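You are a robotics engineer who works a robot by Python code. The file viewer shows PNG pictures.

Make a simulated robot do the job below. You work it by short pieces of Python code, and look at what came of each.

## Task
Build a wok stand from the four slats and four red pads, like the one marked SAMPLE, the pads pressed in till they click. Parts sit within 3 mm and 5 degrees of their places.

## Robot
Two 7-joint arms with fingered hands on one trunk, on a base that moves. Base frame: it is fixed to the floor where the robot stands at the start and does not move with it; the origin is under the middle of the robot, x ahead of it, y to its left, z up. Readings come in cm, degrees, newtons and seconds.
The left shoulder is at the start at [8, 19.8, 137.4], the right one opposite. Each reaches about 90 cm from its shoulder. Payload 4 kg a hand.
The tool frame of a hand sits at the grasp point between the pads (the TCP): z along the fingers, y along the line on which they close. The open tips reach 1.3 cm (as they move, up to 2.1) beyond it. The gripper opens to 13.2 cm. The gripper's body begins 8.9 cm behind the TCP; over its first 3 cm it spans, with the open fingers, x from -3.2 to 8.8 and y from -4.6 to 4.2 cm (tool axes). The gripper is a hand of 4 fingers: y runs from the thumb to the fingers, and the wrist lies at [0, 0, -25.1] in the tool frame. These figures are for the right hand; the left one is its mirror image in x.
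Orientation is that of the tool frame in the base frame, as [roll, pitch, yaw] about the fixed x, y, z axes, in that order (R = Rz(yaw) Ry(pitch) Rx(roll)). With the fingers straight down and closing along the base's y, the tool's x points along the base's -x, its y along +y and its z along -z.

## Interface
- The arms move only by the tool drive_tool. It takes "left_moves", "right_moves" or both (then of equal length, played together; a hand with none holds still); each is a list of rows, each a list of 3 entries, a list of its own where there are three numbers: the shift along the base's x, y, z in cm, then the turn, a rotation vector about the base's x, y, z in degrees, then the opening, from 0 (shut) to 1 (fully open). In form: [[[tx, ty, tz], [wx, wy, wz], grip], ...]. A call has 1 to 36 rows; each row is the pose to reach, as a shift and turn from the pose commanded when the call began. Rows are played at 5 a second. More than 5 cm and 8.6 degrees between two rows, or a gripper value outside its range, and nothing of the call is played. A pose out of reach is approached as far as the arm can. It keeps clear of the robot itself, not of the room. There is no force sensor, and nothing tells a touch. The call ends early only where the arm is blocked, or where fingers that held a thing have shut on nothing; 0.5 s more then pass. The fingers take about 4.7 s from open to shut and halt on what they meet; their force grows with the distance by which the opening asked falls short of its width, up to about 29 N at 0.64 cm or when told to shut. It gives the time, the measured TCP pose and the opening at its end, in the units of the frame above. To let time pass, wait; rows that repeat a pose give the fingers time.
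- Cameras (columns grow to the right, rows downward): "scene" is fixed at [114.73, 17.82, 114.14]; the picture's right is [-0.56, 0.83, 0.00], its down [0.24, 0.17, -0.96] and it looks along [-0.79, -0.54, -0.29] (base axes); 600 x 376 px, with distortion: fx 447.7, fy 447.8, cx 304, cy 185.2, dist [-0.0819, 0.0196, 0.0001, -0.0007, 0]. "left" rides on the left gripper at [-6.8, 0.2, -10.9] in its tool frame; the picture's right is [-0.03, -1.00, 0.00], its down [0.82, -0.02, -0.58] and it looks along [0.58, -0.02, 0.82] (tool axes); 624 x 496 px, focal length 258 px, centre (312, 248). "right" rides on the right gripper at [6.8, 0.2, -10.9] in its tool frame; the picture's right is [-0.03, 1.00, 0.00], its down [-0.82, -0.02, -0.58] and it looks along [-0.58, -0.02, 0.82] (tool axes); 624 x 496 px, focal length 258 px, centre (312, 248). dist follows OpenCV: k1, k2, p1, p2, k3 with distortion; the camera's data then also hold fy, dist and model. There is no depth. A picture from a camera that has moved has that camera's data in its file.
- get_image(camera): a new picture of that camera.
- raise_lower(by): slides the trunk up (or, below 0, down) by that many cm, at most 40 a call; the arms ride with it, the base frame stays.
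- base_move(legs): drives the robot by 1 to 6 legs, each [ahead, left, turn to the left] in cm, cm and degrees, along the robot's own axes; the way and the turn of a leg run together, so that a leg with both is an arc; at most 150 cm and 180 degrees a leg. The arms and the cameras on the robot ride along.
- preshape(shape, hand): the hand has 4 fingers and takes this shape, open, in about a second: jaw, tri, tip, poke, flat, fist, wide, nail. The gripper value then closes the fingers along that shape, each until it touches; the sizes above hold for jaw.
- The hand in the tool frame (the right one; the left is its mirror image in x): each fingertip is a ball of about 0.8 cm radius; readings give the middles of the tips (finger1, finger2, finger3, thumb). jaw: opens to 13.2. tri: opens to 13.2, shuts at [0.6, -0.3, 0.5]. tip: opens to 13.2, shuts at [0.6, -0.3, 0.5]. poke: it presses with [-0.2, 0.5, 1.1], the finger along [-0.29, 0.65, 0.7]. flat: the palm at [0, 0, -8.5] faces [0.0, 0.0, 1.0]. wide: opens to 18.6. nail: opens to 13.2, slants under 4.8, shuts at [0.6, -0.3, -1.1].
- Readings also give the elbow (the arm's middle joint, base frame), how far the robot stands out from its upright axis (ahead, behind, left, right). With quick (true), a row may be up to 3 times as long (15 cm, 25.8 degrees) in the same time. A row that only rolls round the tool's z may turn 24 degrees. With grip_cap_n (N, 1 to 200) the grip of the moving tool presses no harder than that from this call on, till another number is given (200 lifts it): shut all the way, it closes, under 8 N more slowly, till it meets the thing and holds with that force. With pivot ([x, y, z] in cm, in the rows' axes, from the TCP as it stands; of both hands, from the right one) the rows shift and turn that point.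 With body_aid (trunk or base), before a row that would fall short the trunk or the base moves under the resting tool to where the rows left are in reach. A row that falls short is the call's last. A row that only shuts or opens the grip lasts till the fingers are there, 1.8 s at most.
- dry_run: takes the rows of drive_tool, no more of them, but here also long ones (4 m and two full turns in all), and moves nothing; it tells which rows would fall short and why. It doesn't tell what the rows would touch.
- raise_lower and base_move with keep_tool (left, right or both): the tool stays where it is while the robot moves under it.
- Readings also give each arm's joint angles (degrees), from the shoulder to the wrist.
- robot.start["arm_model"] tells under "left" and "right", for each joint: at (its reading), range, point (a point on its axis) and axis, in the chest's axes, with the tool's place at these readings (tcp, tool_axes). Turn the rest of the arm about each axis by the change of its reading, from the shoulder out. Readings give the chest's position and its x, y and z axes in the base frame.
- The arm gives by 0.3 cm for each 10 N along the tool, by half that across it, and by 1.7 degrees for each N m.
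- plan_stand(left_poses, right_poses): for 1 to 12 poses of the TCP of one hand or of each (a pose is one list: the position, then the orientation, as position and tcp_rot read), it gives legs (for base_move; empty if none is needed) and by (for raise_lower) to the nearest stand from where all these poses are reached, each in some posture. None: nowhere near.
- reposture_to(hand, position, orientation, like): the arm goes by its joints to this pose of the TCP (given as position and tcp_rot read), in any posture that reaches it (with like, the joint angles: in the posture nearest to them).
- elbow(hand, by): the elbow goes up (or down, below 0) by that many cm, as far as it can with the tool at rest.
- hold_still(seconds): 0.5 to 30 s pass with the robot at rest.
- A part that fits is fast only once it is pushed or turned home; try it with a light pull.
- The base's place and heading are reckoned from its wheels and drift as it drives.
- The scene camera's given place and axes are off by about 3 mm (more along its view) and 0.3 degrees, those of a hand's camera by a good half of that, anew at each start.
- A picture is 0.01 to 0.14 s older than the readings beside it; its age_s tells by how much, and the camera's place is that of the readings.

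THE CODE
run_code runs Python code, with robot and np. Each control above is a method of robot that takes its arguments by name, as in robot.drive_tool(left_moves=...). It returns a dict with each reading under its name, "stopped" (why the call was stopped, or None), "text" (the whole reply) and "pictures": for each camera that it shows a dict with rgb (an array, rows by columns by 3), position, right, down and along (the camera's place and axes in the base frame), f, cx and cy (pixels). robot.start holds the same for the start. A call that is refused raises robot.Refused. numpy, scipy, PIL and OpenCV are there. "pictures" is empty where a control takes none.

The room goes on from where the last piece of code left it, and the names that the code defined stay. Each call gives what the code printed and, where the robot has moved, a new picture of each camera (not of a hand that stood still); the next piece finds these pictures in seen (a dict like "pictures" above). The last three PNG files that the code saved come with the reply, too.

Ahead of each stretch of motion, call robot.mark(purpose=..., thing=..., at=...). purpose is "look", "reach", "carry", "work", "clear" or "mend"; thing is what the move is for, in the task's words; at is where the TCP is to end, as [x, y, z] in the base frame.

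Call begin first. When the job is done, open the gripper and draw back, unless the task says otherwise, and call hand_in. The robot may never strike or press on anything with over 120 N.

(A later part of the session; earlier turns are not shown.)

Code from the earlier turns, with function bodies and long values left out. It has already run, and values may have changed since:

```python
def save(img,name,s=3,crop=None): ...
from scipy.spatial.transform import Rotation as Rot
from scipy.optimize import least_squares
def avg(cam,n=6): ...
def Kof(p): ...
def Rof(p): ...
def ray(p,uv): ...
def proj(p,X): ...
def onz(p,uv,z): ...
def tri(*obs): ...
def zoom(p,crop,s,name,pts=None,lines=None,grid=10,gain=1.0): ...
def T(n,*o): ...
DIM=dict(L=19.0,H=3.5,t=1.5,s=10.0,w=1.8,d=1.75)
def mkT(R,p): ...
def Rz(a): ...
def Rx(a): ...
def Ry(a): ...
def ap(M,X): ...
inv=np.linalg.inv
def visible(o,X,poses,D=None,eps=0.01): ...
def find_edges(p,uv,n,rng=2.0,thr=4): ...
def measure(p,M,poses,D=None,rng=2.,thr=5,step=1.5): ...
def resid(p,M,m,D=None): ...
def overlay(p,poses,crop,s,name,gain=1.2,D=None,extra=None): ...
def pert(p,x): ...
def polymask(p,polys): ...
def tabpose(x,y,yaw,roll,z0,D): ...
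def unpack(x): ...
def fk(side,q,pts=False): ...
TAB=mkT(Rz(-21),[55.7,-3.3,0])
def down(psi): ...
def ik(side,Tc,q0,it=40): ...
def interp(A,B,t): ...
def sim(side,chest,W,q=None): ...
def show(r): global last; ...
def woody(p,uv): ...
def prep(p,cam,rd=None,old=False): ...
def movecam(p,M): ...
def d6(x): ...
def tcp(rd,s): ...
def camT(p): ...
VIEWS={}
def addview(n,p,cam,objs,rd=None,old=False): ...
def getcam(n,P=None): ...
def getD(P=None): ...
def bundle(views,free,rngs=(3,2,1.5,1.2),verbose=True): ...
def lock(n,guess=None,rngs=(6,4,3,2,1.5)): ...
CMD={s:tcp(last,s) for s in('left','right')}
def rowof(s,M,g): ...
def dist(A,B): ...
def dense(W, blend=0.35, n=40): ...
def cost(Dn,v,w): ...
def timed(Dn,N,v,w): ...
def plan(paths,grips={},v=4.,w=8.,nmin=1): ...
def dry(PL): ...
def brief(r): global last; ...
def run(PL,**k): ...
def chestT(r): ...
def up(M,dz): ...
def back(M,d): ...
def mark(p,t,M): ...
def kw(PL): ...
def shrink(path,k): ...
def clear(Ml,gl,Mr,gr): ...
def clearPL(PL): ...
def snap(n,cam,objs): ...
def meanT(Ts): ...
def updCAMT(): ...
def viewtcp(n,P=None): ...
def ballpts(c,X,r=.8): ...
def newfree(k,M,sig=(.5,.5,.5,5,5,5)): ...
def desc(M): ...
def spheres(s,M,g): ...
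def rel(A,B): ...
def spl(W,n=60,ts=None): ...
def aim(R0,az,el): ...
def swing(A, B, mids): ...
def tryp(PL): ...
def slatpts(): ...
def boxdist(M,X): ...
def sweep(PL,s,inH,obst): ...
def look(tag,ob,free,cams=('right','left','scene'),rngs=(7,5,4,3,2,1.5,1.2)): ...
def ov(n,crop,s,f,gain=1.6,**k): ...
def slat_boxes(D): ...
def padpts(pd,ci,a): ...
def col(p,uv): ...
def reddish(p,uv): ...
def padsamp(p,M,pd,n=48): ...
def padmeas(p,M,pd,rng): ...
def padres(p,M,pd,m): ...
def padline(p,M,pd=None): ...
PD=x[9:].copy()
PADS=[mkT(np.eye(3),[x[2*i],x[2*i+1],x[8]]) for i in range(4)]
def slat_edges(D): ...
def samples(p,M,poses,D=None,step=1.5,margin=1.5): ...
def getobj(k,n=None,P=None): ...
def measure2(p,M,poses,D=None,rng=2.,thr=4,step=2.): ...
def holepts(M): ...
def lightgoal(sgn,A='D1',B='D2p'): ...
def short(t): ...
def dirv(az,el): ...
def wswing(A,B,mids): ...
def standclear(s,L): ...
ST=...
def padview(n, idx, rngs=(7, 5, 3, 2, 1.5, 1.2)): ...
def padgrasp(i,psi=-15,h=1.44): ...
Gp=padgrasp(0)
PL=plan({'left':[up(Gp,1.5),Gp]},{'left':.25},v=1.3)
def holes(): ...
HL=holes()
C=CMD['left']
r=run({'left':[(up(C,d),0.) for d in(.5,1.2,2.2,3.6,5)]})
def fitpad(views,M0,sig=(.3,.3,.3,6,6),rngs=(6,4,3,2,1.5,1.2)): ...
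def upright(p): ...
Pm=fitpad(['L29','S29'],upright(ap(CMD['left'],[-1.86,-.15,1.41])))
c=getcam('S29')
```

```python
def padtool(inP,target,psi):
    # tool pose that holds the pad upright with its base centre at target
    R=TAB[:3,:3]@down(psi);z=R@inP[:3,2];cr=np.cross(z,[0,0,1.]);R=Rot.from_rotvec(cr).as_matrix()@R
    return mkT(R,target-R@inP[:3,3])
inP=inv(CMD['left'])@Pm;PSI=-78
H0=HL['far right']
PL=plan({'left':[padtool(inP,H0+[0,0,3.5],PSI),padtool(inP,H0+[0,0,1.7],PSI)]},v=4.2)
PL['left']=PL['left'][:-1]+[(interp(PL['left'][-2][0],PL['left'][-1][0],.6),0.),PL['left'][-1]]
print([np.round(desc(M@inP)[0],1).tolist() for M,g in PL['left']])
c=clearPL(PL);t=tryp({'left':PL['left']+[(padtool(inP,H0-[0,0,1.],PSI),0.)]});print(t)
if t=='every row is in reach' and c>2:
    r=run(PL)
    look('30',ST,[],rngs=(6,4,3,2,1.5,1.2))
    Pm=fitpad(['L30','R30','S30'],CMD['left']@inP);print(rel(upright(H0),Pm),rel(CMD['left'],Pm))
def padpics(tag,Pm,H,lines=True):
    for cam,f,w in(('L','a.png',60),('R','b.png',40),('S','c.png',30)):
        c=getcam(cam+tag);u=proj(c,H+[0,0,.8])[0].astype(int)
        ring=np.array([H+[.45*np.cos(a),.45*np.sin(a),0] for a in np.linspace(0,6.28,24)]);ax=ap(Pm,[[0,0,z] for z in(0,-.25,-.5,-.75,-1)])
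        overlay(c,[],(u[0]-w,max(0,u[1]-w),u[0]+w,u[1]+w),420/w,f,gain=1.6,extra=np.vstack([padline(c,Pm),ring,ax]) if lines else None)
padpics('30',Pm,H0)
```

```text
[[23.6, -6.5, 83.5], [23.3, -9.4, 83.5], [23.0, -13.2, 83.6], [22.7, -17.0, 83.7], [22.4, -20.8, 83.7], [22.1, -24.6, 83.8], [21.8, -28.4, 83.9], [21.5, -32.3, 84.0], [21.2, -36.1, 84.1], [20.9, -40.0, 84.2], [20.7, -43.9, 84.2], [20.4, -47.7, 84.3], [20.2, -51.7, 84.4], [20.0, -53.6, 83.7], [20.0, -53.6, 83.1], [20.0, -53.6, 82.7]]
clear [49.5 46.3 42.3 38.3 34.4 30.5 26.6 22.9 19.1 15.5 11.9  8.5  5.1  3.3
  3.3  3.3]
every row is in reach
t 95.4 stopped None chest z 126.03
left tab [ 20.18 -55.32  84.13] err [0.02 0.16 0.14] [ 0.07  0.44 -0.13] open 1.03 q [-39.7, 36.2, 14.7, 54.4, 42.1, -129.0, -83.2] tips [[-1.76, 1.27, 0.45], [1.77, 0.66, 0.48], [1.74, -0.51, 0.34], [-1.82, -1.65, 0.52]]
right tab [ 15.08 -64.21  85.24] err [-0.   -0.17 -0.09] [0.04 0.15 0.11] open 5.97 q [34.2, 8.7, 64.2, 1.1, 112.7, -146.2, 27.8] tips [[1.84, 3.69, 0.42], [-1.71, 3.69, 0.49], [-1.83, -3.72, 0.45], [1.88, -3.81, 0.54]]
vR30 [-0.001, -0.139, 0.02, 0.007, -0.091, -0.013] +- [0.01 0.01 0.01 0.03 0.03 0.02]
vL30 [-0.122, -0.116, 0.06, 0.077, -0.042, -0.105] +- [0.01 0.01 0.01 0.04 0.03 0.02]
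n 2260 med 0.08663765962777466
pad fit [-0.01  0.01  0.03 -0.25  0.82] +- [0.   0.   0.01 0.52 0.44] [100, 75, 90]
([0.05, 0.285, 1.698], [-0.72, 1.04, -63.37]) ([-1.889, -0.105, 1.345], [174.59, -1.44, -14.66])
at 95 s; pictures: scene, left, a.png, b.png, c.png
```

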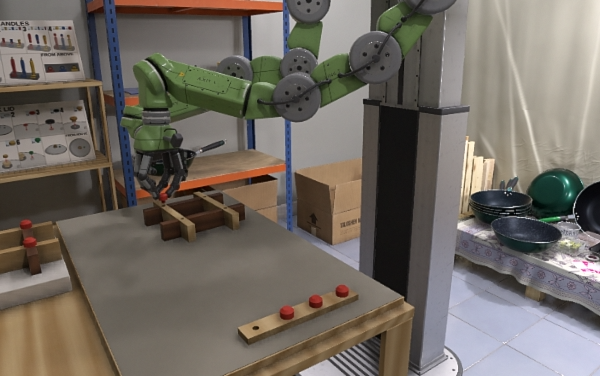

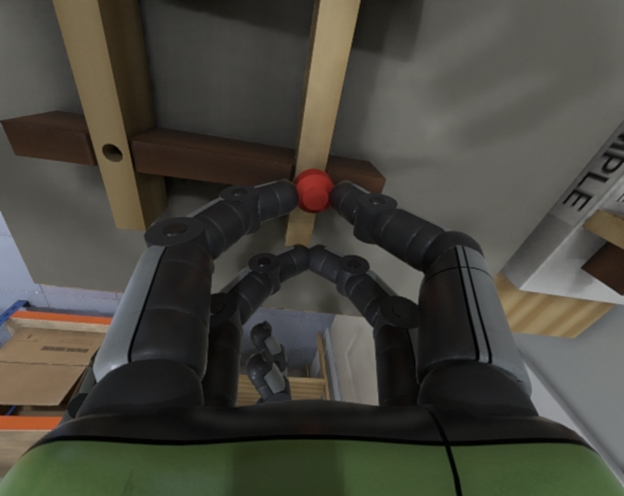

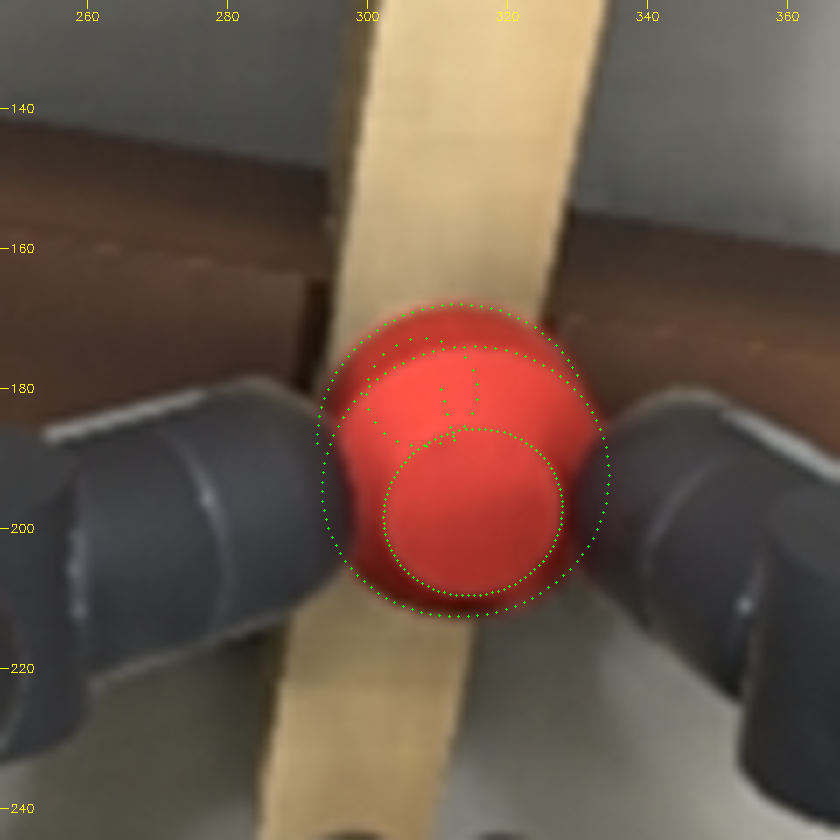

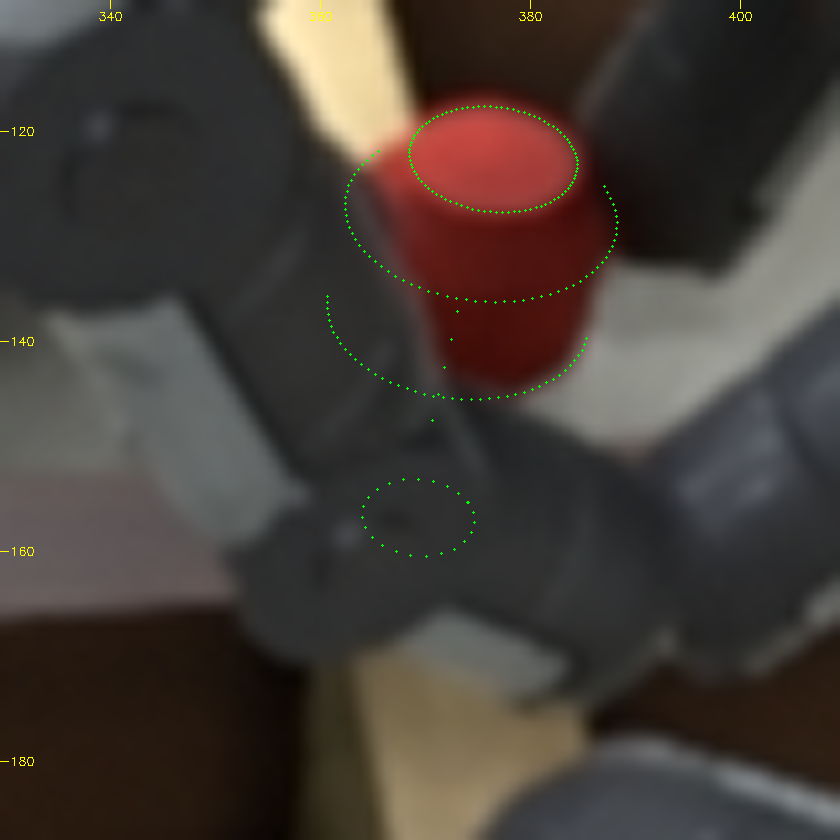

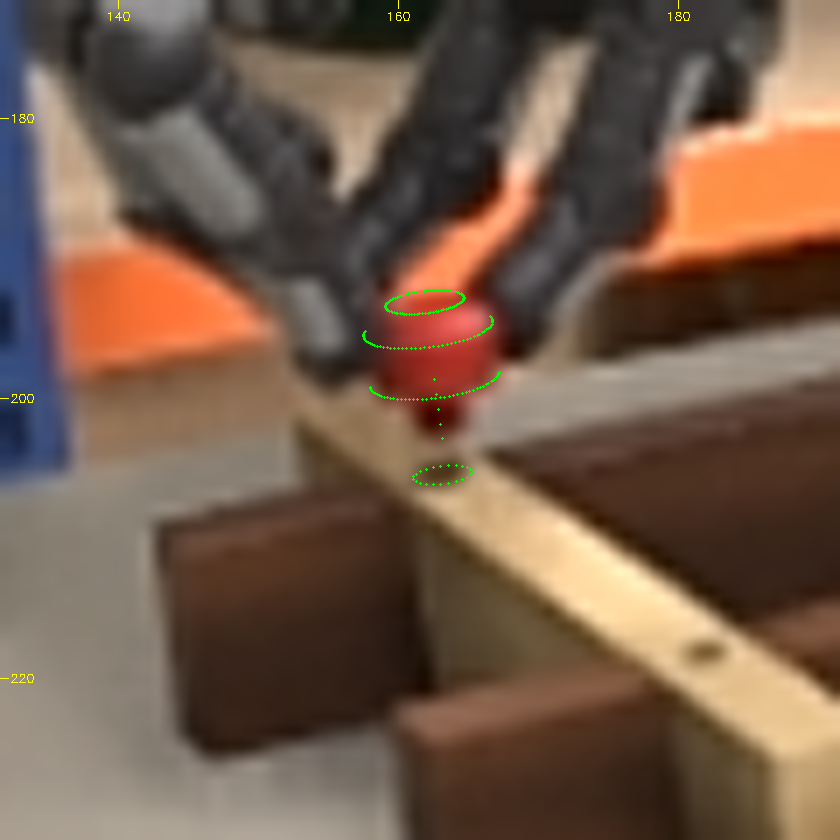

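```python
bundle(['R27','R30','L30','S30','S29'],ST,rngs=(1.5,1.2),verbose=False);HL=holes();H0=HL['far right'];CMD['left']=viewtcp('L30')
Pm=fitpad(['L30','R30','S30'],Pm,rngs=(2,1.5,1.2));print(rel(upright(H0),Pm))
def tiltfix(Pm,target,C=None,k=1.):
    C=CMD['left'] if C is None else C;inP=inv(C)@Pm
    R=Rot.from_rotvec(k*np.cross(Pm[:3,2],[0,0,1.])).as_matrix()@C[:3,:3]
    return mkT(R,target-R@inP[:3,3])
inP=inv(CMD['left'])@Pm;T0=tiltfix(Pm,H0)
r=run({'left':[(up(T0,d),0.) for d in(1.45,1.15,1.05)]})
look('31',ST,[],rngs=(4,3,2,1.5,1.2))
Pm=fitpad(['L31','R31','S31'],CMD['left']@inP);print(rel(upright(H0),Pm),rel(CMD['left'],Pm),'tip',ap(inv(upright(H0))@Pm,[0,0,-.8]))
padpics('31',Pm,H0)
```

```text
pad fit [ 0.02 -0.01  0.   -0.05 -0.  ] +- [0.   0.   0.01 0.52 0.44] [100, 75, 90]
([0.047, 0.312, 1.701], [-0.77, 1.03, -63.37])
t 96.2 stopped None chest z 126.03
left tab [ 20.16 -55.66  83.51] err [-0.1  -0.09  0.19] [-0.07 -0.48  0.15] open 1.03 q [-40.3, 35.0, 14.4, 56.0, 39.9, -126.7, -84.0] tips [[-1.76, 1.27, 0.45], [1.77, 0.66, 0.48], [1.74, -0.51, 0.34], [-1.82, -1.65, 0.52]]
right tab [ 15.08 -64.21  85.24] err [ 0.   -0.08 -0.07] [-0.01  0.1   0.08] open 5.97 q [34.2, 8.7, 64.2, 1.1, 112.6, -146.2, 27.8] tips [[1.84, 3.69, 0.42], [-1.71, 3.69, 0.49], [-1.83, -3.72, 0.45], [1.88, -3.81, 0.54]]
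vR31 [-0.005, -0.116, 0.009, 0.03, -0.089, -0.01] +- [0.01 0.01 0.01 0.03 0.03 0.02]
vL31 [-0.007, -0.03, 0.044, 0.051, -0.017, -0.017] +- [0.01 0.01 0.01 0.04 0.04 0.03]
n 2393 med 0.07870759577386603
pad fit [-0.01  0.    0.02 -0.17 -0.05] +- [0.   0.   0.01 0.57 0.47] [101, 79, 95]
([-0.056, 0.02, 1.169], [0.4, -0.12, -63.28]) ([-1.897, -0.104, 1.317], [174.4, -1.39, -14.73]) tip [-0.05  0.02  0.37]
at 96 s; pictures: scene, left, a.png, b.png, c.png
```

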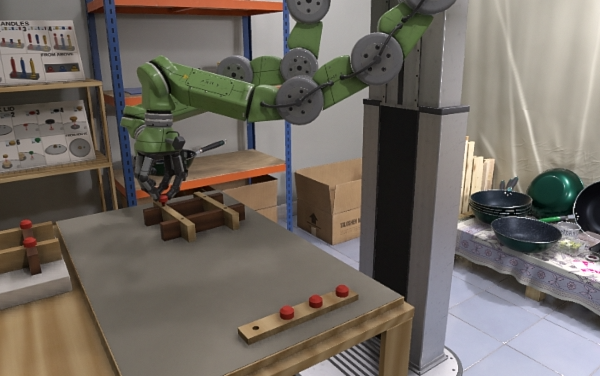

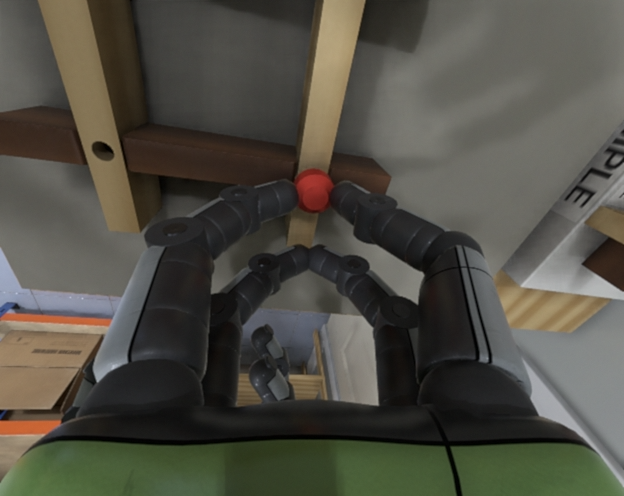

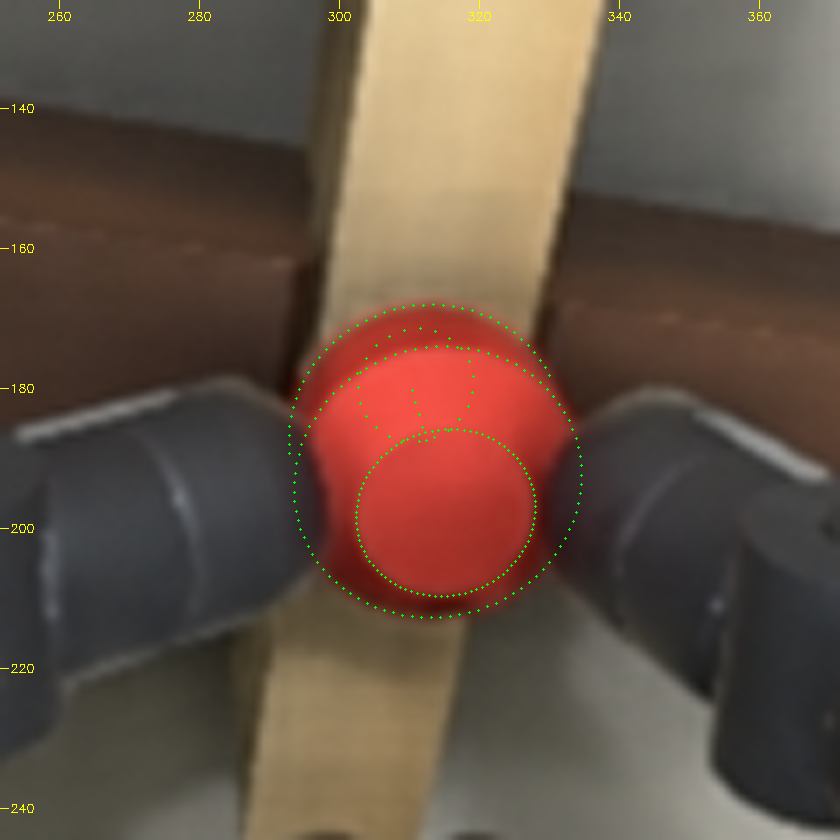

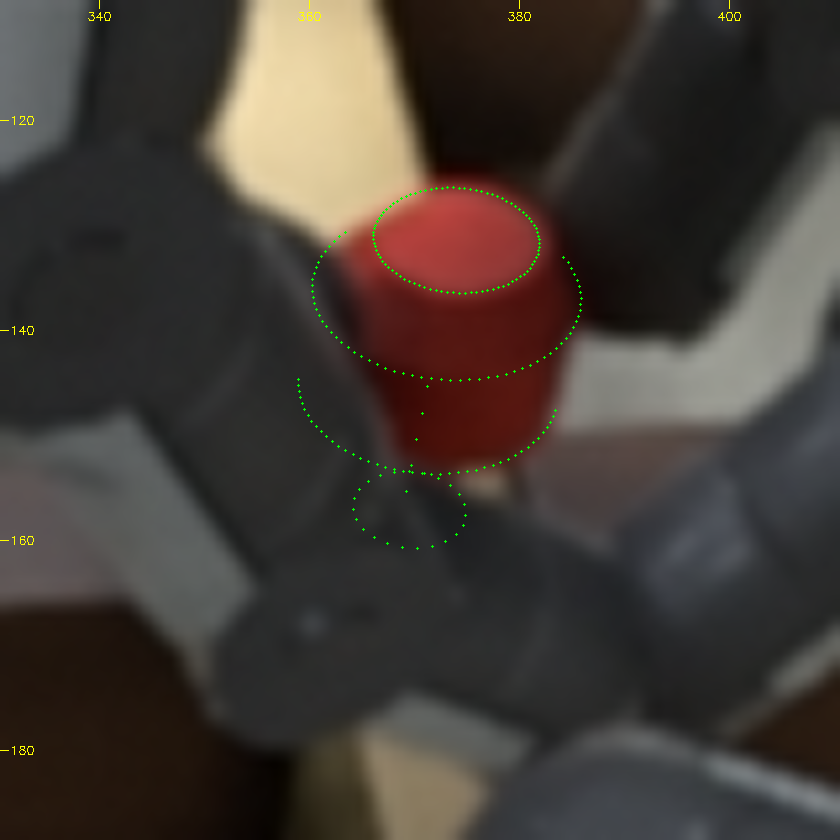

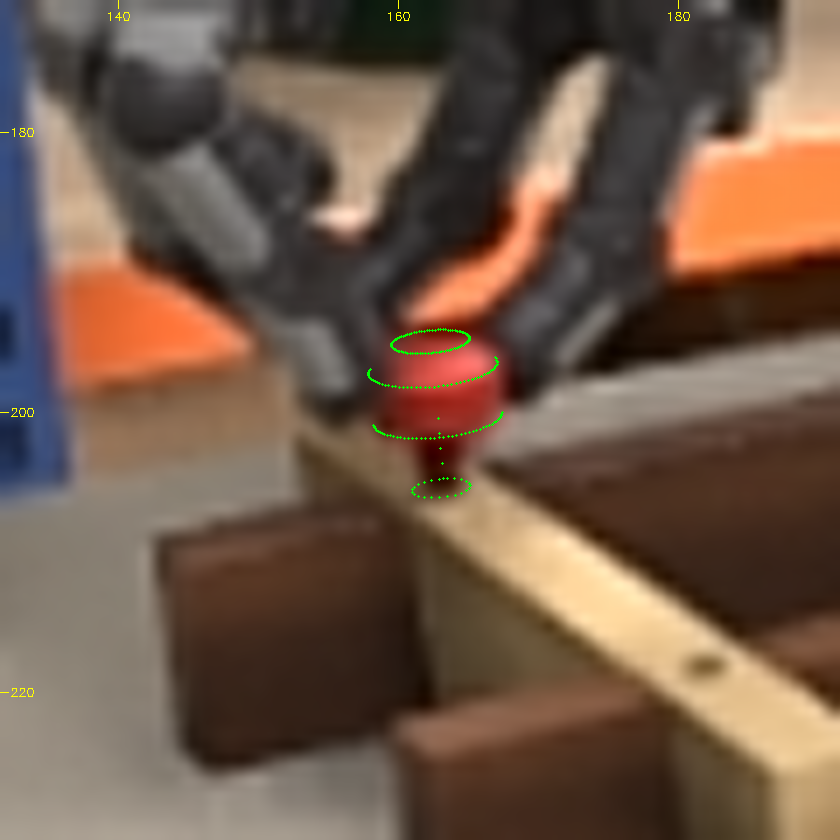

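```python
inP=inv(CMD['left'])@Pm;T0=tiltfix(Pm,H0,k=0)
mark('work','press the first red pad into its hole',T0)
r=run({'left':[(up(T0,d),0.) for d in(.95,.7,.45,.2,0,-.2)]})
look('32',ST,[],rngs=(5,4,3,2,1.5,1.2))
Pm=fitpad(['L32','R32','S32'],CMD['left']@inP);print(rel(upright(H0),Pm),rel(CMD['left'],Pm),'tip',ap(inv(upright(H0))@Pm,[0,0,-.8]))
padpics('32',Pm,H0)
```

```text
t 97.8 stopped None chest z 125.97
left tab [ 20.3  -55.57  82.44] err [ 0.08 -0.06  0.39] [-0.1  -0.2   0.17] open 1.07 q [-40.3, 35.7, 12.8, 54.9, 37.9, -123.5, -85.8] tips [[-1.81, 1.3, 0.34], [1.77, 0.66, 0.48], [1.74, -0.51, 0.34], [-1.82, -1.65, 0.52]]
right tab [ 15.03 -64.19  85.27] err [-0.02 -0.02 -0.04] [-0.05  0.06  0.1 ] open 5.97 q [34.2, 8.8, 64.0, 1.2, 112.6, -146.2, 27.8] tips [[1.84, 3.69, 0.42], [-1.71, 3.69, 0.49], [-1.83, -3.72, 0.45], [1.88, -3.81, 0.54]]
vR32 [-0.02, -0.118, 0.04, 0.052, -0.075, -0.009] +- [0.01 0.01 0.01 0.03 0.03 0.02]
vL32 [-0.049, -0.044, 0.124, -0.018, 0.056, -0.02] +- [0.01 0.01 0.01 0.04 0.04 0.03]
n 2553 med 0.07359300019251444
pad fit [ 0.    0.02  0.02 -1.25  0.43] +- [0.   0.01 0.01 0.61 0.47] [98, 80, 88]
([0.013, -0.029, 0.058], [-0.73, 0.31, -63.22]) ([-1.901, -0.11, 1.3], [173.14, -1.81, -14.68]) tip [ 0.   -0.03 -0.74]
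at 98 s; pictures: scene, left, a.png, b.png, c.png
```

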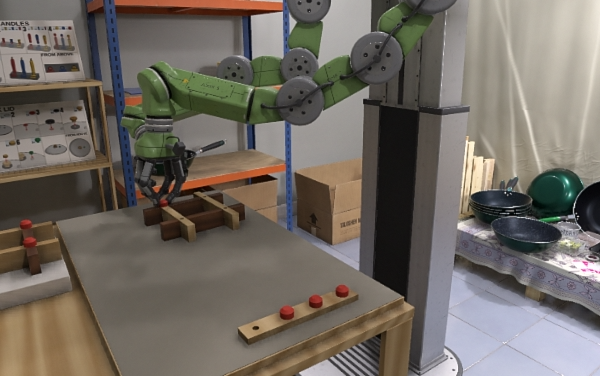

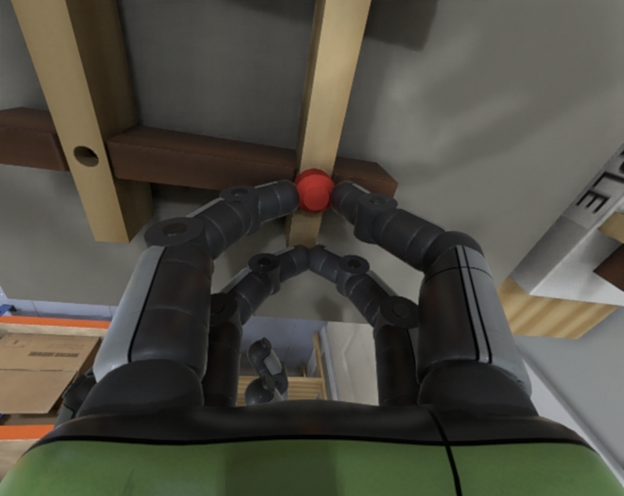

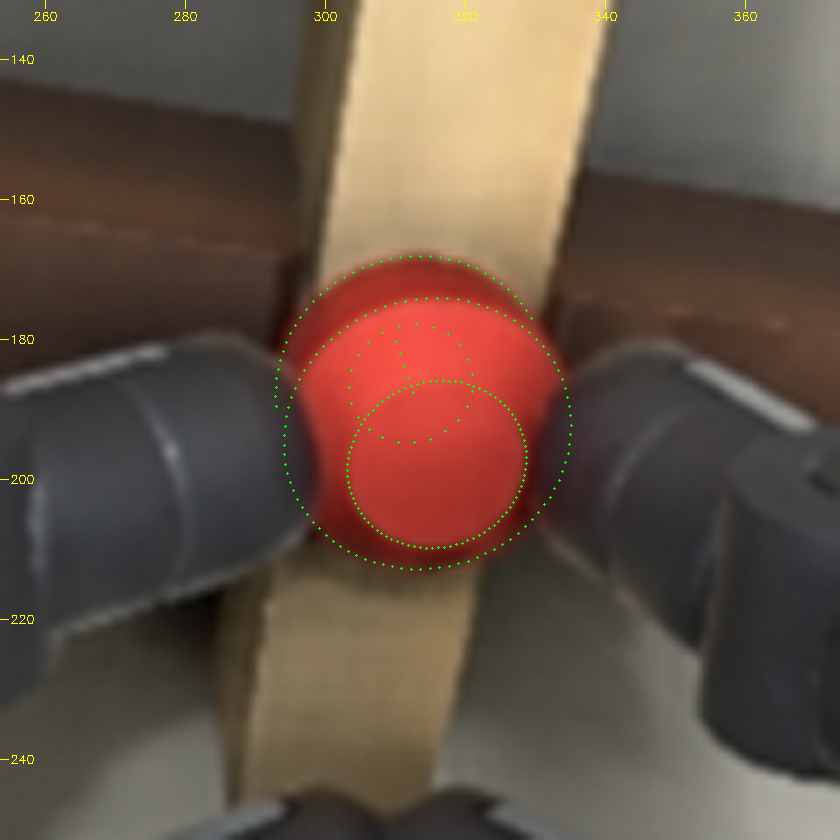

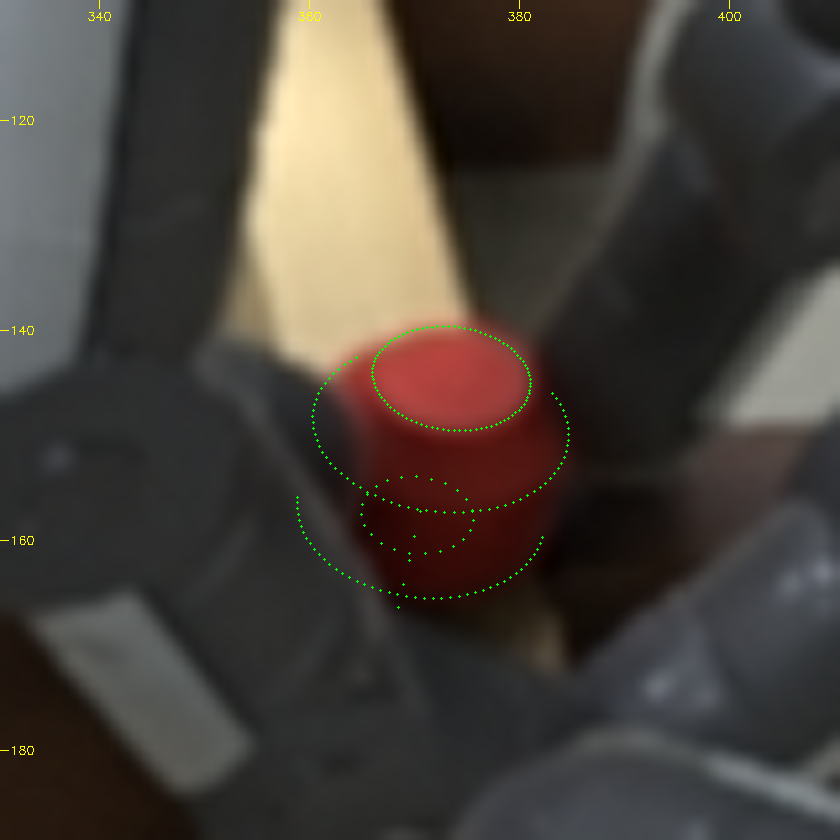

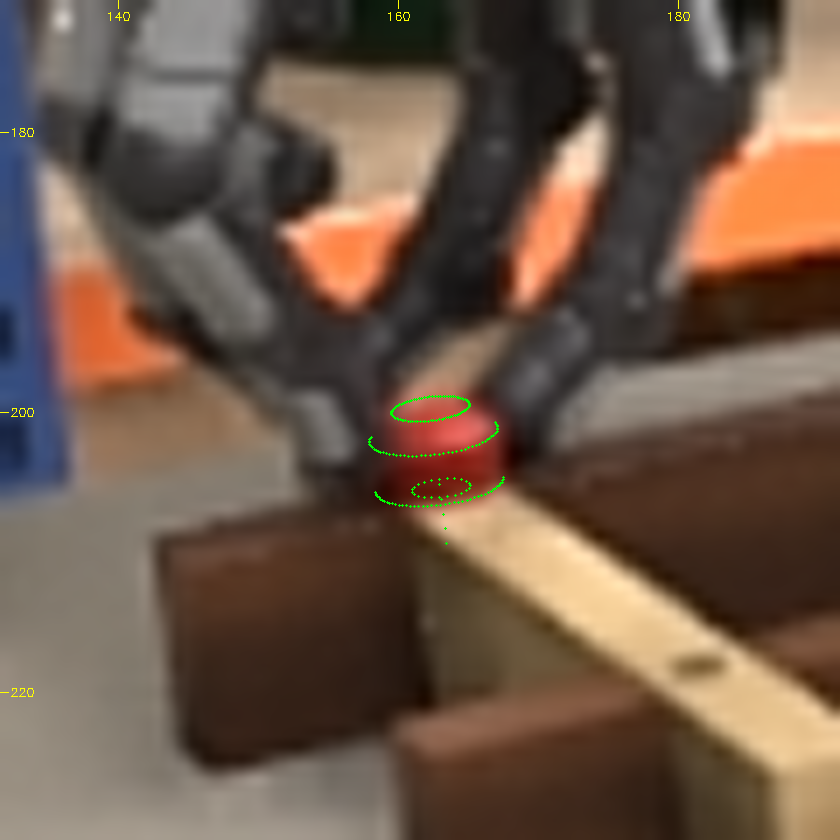

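```python
C=CMD['left']
r=run({'left':[(up(C,-.3),0.),(up(C,-.6),0.)]})
look('33',ST,[],rngs=(5,4,3,2,1.5,1.2))
Pm=fitpad(['L33','R33','S33'],Pm);print(rel(upright(H0),Pm),rel(CMD['left'],Pm),'hand moved',CMD['left'][:3,3]-C[:3,3])
padpics('33',Pm,H0)
```

```text
t 98.4 stopped None chest z 126.04
left tab [ 20.26 -55.69  82.35] err [ 0.01 -0.11  0.66] [-0.12 -0.08  0.01] open 1.1 q [-40.3, 36.0, 12.5, 54.5, 37.5, -123.0, -86.1] tips [[-1.81, 1.3, 0.34], [1.77, 0.66, 0.48], [1.74, -0.51, 0.34], [-1.95, -1.56, 0.52]]
right tab [ 15.07 -64.24  85.31] err [ 0.03 -0.15 -0.01] [0.03 0.03 0.11] open 5.97 q [34.2, 8.9, 63.8, 1.2, 112.6, -146.2, 27.7] tips [[1.84, 3.69, 0.42], [-1.71, 3.69, 0.49], [-1.83, -3.72, 0.45], [1.88, -3.81, 0.54]]
vR33 [-0.029, 0.026, -0.014, 0.022, 0.011, -0.034] +- [0.01 0.01 0.01 0.03 0.03 0.02]
vL33 [-0.101, -0.094, -0.038, 0.097, -0.097, 0.026] +- [0.01 0.01 0.01 0.04 0.04 0.03]
n 2567 med 0.07045145600428614
pad fit [-0.01 -0.    0.01  0.04 -0.25] +- [0.   0.01 0.01 0.62 0.46] [98, 83, 86]
([0.012, -0.026, 0.067], [-0.69, 0.07, -63.22]) ([-1.914, -0.099, 1.216], [173.22, -1.58, -14.71]) hand moved [ 0.02 -0.01 -0.07]
at 98 s; pictures: scene, a.png, b.png, c.png
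```

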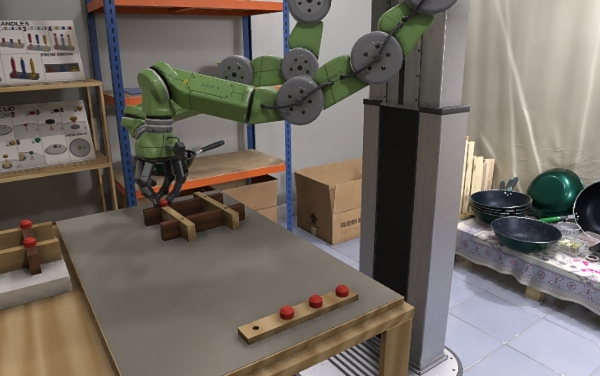

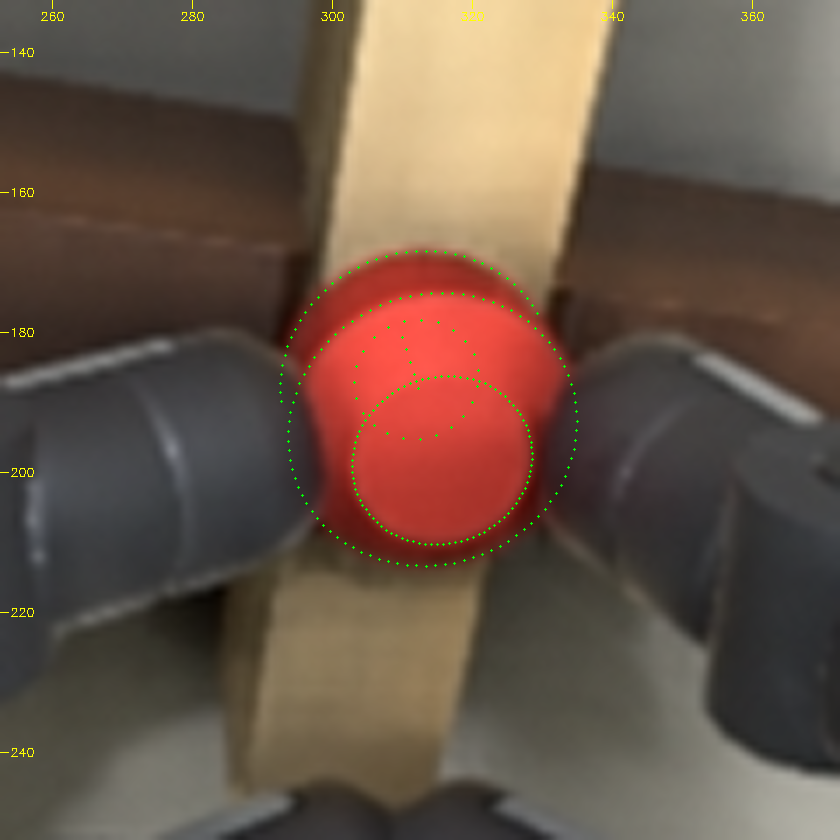

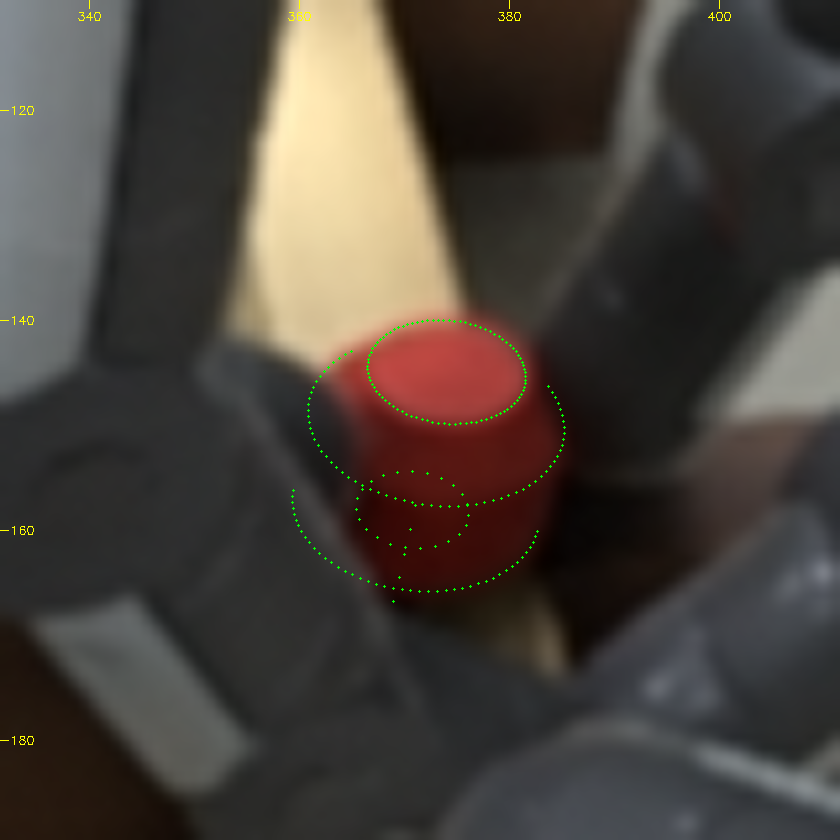

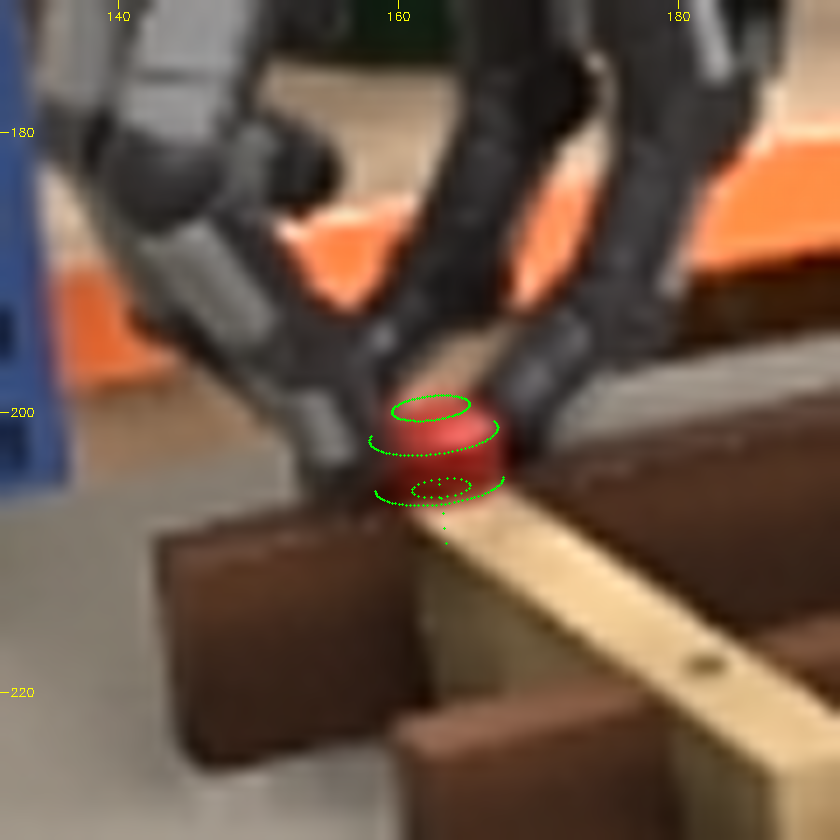

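```python
C=CMD['left'];mark('work','try the first pad with a light pull',up(C,.45))
r=run({'left':[(up(C,.6),0.),(up(C,1.0),0.),(up(C,1.25),0.)]})
def pullcheck(tag,key,Pm,H):
    k='L'+key[1]+'x'+tag;newfree(k,getobj(key),sig=(.3,.3,.5,3,3,1));ob=[k if o==key else o for o in ST]
    look(tag,ob,[k],rngs=(7,5,4,3,2,1.5,1.2))
    P2=fitpad([c+tag for c in 'LRS'],up(Pm,CMD['left'][2,3]-C[2,3]-.05))
    hl=ap(inv(getobj(key)),H);print('hole rose',ap(getobj(k),hl)-H,'pad',rel(upright(H),P2),'in hand',rel(CMD['left'],P2))
    return P2
P2=pullcheck('34','L1r',Pm,H0)
zoom(VIEWS['S33'][0],(130,180,260,250),9,'a.png',gain=1.6);zoom(VIEWS['S34'][0],(130,180,260,250),9,'b.png',gain=1.6);ov('L34',(0,0,450,300),3,'c.png')
```

```text
t 99.3 stopped None chest z 125.94
left tab [ 20.17 -55.59  82.79] err [-0.06  0.02 -0.68] [-0.08  0.09 -0.1 ] open 0.97 q [-40.3, 35.2, 13.7, 55.3, 38.7, -124.7, -85.2] tips [[-1.84, 1.29, 0.51], [1.77, 0.66, 0.48], [1.74, -0.51, 0.34], [-1.81, -1.48, 0.38]]
right tab [ 15.06 -64.21  85.31] err [ 0.05 -0.17 -0.05] [0.06 0.11 0.03] open 5.97 q [34.2, 8.5, 64.5, 1.1, 112.8, -146.4, 28.0] tips [[1.84, 3.69, 0.42], [-1.71, 3.69, 0.49], [-1.83, -3.72, 0.45], [1.88, -3.81, 0.54]]
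L1x34 [0.039, 0.074, -0.084, -3.138, 0.091, -0.05] +- [0.01 0.01 0.01 0.13 0.12 0.04]
vR34 [0.015, -0.061, -0.02, -0.023, -0.028, -0.05] +- [0.02 0.01 0.01 0.03 0.03 0.02]
vL34 [-0.05, -0.041, 0.099, 0.102, -0.018, -0.07] +- [0.01 0.01 0.01 0.04 0.04 0.03]
n 2502 med 0.07757287688325748
pad fit [ 0.02  0.05 -0.26 -2.26  0.86] +- [0.   0.01 0.01 0.6  0.46] [92, 77, 89]
hole rose [ 0.02 -0.04  0.09] pad ([0.024, -0.024, 0.122], [-2.95, 0.93, -63.24]) in hand ([-1.889, -0.086, 1.528], [171.07, -2.46, -14.64])
at 99 s; pictures: scene, left, a.png, b.png, c.png
```

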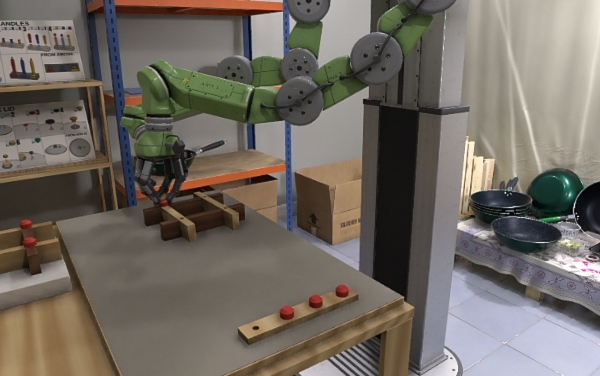

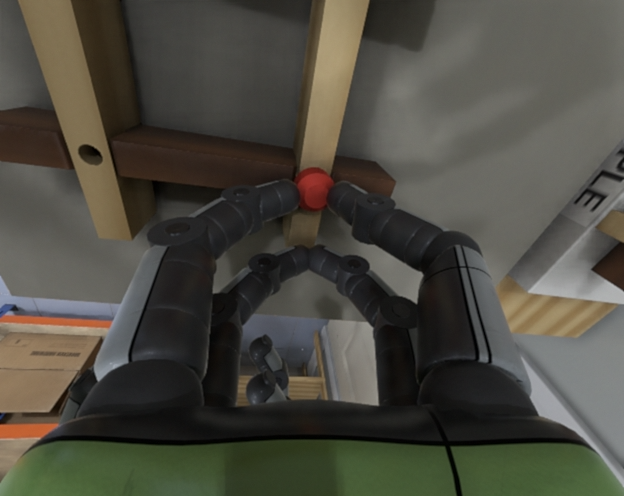

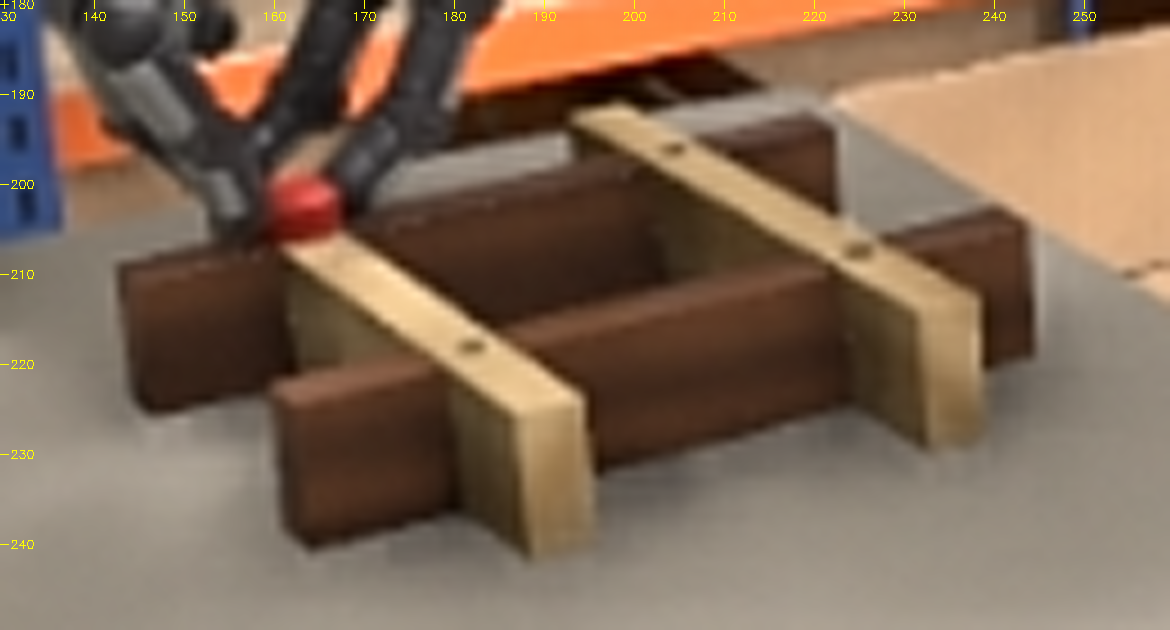

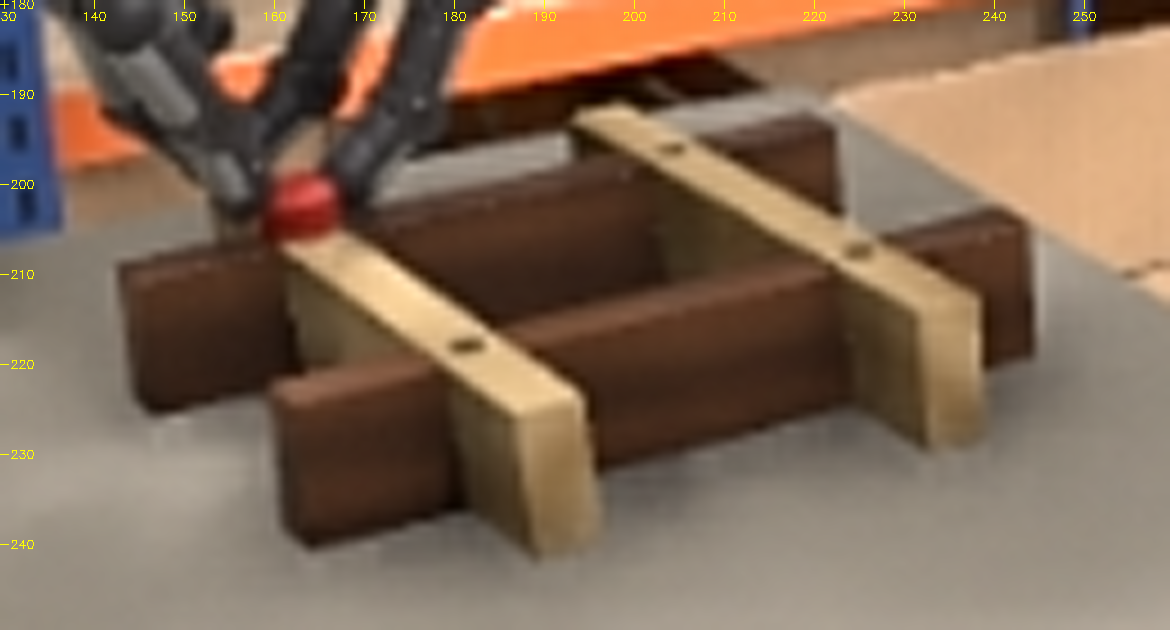

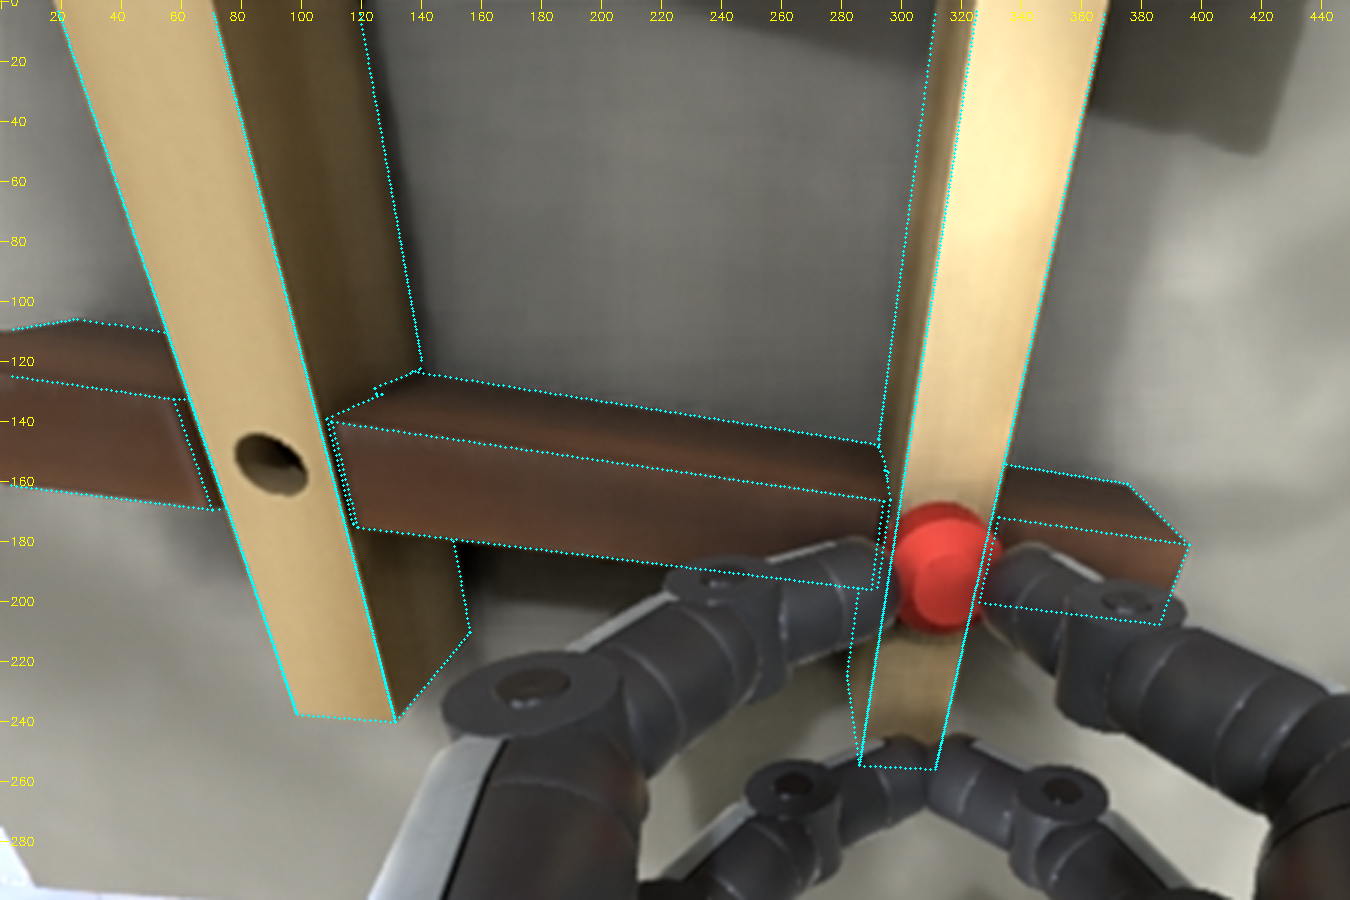

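```python
c=getcam('R2')
pp=[onz(c,uv,83.45) for uv in[(255.8,342.5),(328,342.8),(264.5,380.5),(327,380.5)]];print([ap(inv(TAB),p) for p in pp])
ctr=np.mean(pp,0);ctr[2]=83.45-1.27-DIM['H']/2
SM=mkT(TAB[:3,:3],ctr);s2=DIM['s']/2
SREL=[mkT(Rz(90),[s2,0,0]),mkT(Rz(90),[-s2,0,0]),mkT(Rx(180),[0,s2,0]),mkT(Rx(180),[0,-s2,0])]
PREL=[np.array([a,b,DIM['H']/2]) for a in(-s2,s2) for b in(-s2,s2)]
vs=['S0','R2','R7','R14','L22','L24','L17'];cs=[getcam(n) for n in vs]
x=np.zeros(5+3*len(cs))
def sm(x): return SM@mkT(Rz(x[3]),x[:3])
def cc(x,i): return pert(cs[i],np.r_[0,0,0,x[5+3*i:8+3*i]])
for rng in(3,2.5,2,1.5,1.2):
    Ms=[sm(x)@r_ for r_ in SREL]
    A=[(i,j,measure2(cc(x,i),Ms[j],Ms,DIM,rng)) for i in range(len(cs)) for j in range(4)];A=[a for a in A if a[2]]
    B=[(i,j,padmeas(cc(x,i),sm(x)@mkT(np.eye(3),PREL[j]+[0,0,x[4]]),PD,min(rng,2))) for i in range(len(cs)) for j in range(4)];B=[a for a in B if a[2]]
    def f(x):
        C_=[cc(x,i) for i in range(len(cs))];M=sm(x)
        return np.concatenate([resid(C_[i],M@SREL[j],m)/.3 for i,j,m in A]+[padres(C_[i],M@mkT(np.eye(3),PREL[j]+[0,0,x[4]]),PD,m) for i,j,m in B]+[x[5:]/.1])
    r=least_squares(f,x,loss='cauchy',max_nfev=6);x=r.x
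print(desc(sm(x)),'sample pad gap',x[4])
M=sm(x)
for i,crop,f_ in((0,(0,205,80,285),'a.png'),(4,(0,270,140,430),'b.png')):
    c=cc(x,i);overlay(c,[M@r_ for r_ in SREL],crop,8,f_,gain=1.5,extra=np.vstack([padline(c,M@mkT(np.eye(3),p+[0,0,x[4]])) for p in PREL]))
```

```text
[array([ 47.15, -52.63,  83.45]), array([ 47.32, -42.75,  83.45]), array([ 57.16, -52.64,  83.45]), array([ 57.23, -42.7 ,  83.45])]
([52.234, -47.749, 80.559], [0.0, 0.0, -0.09]) sample pad gap 0.07201786137539916
at 99 s; pictures: a.png, b.png
```

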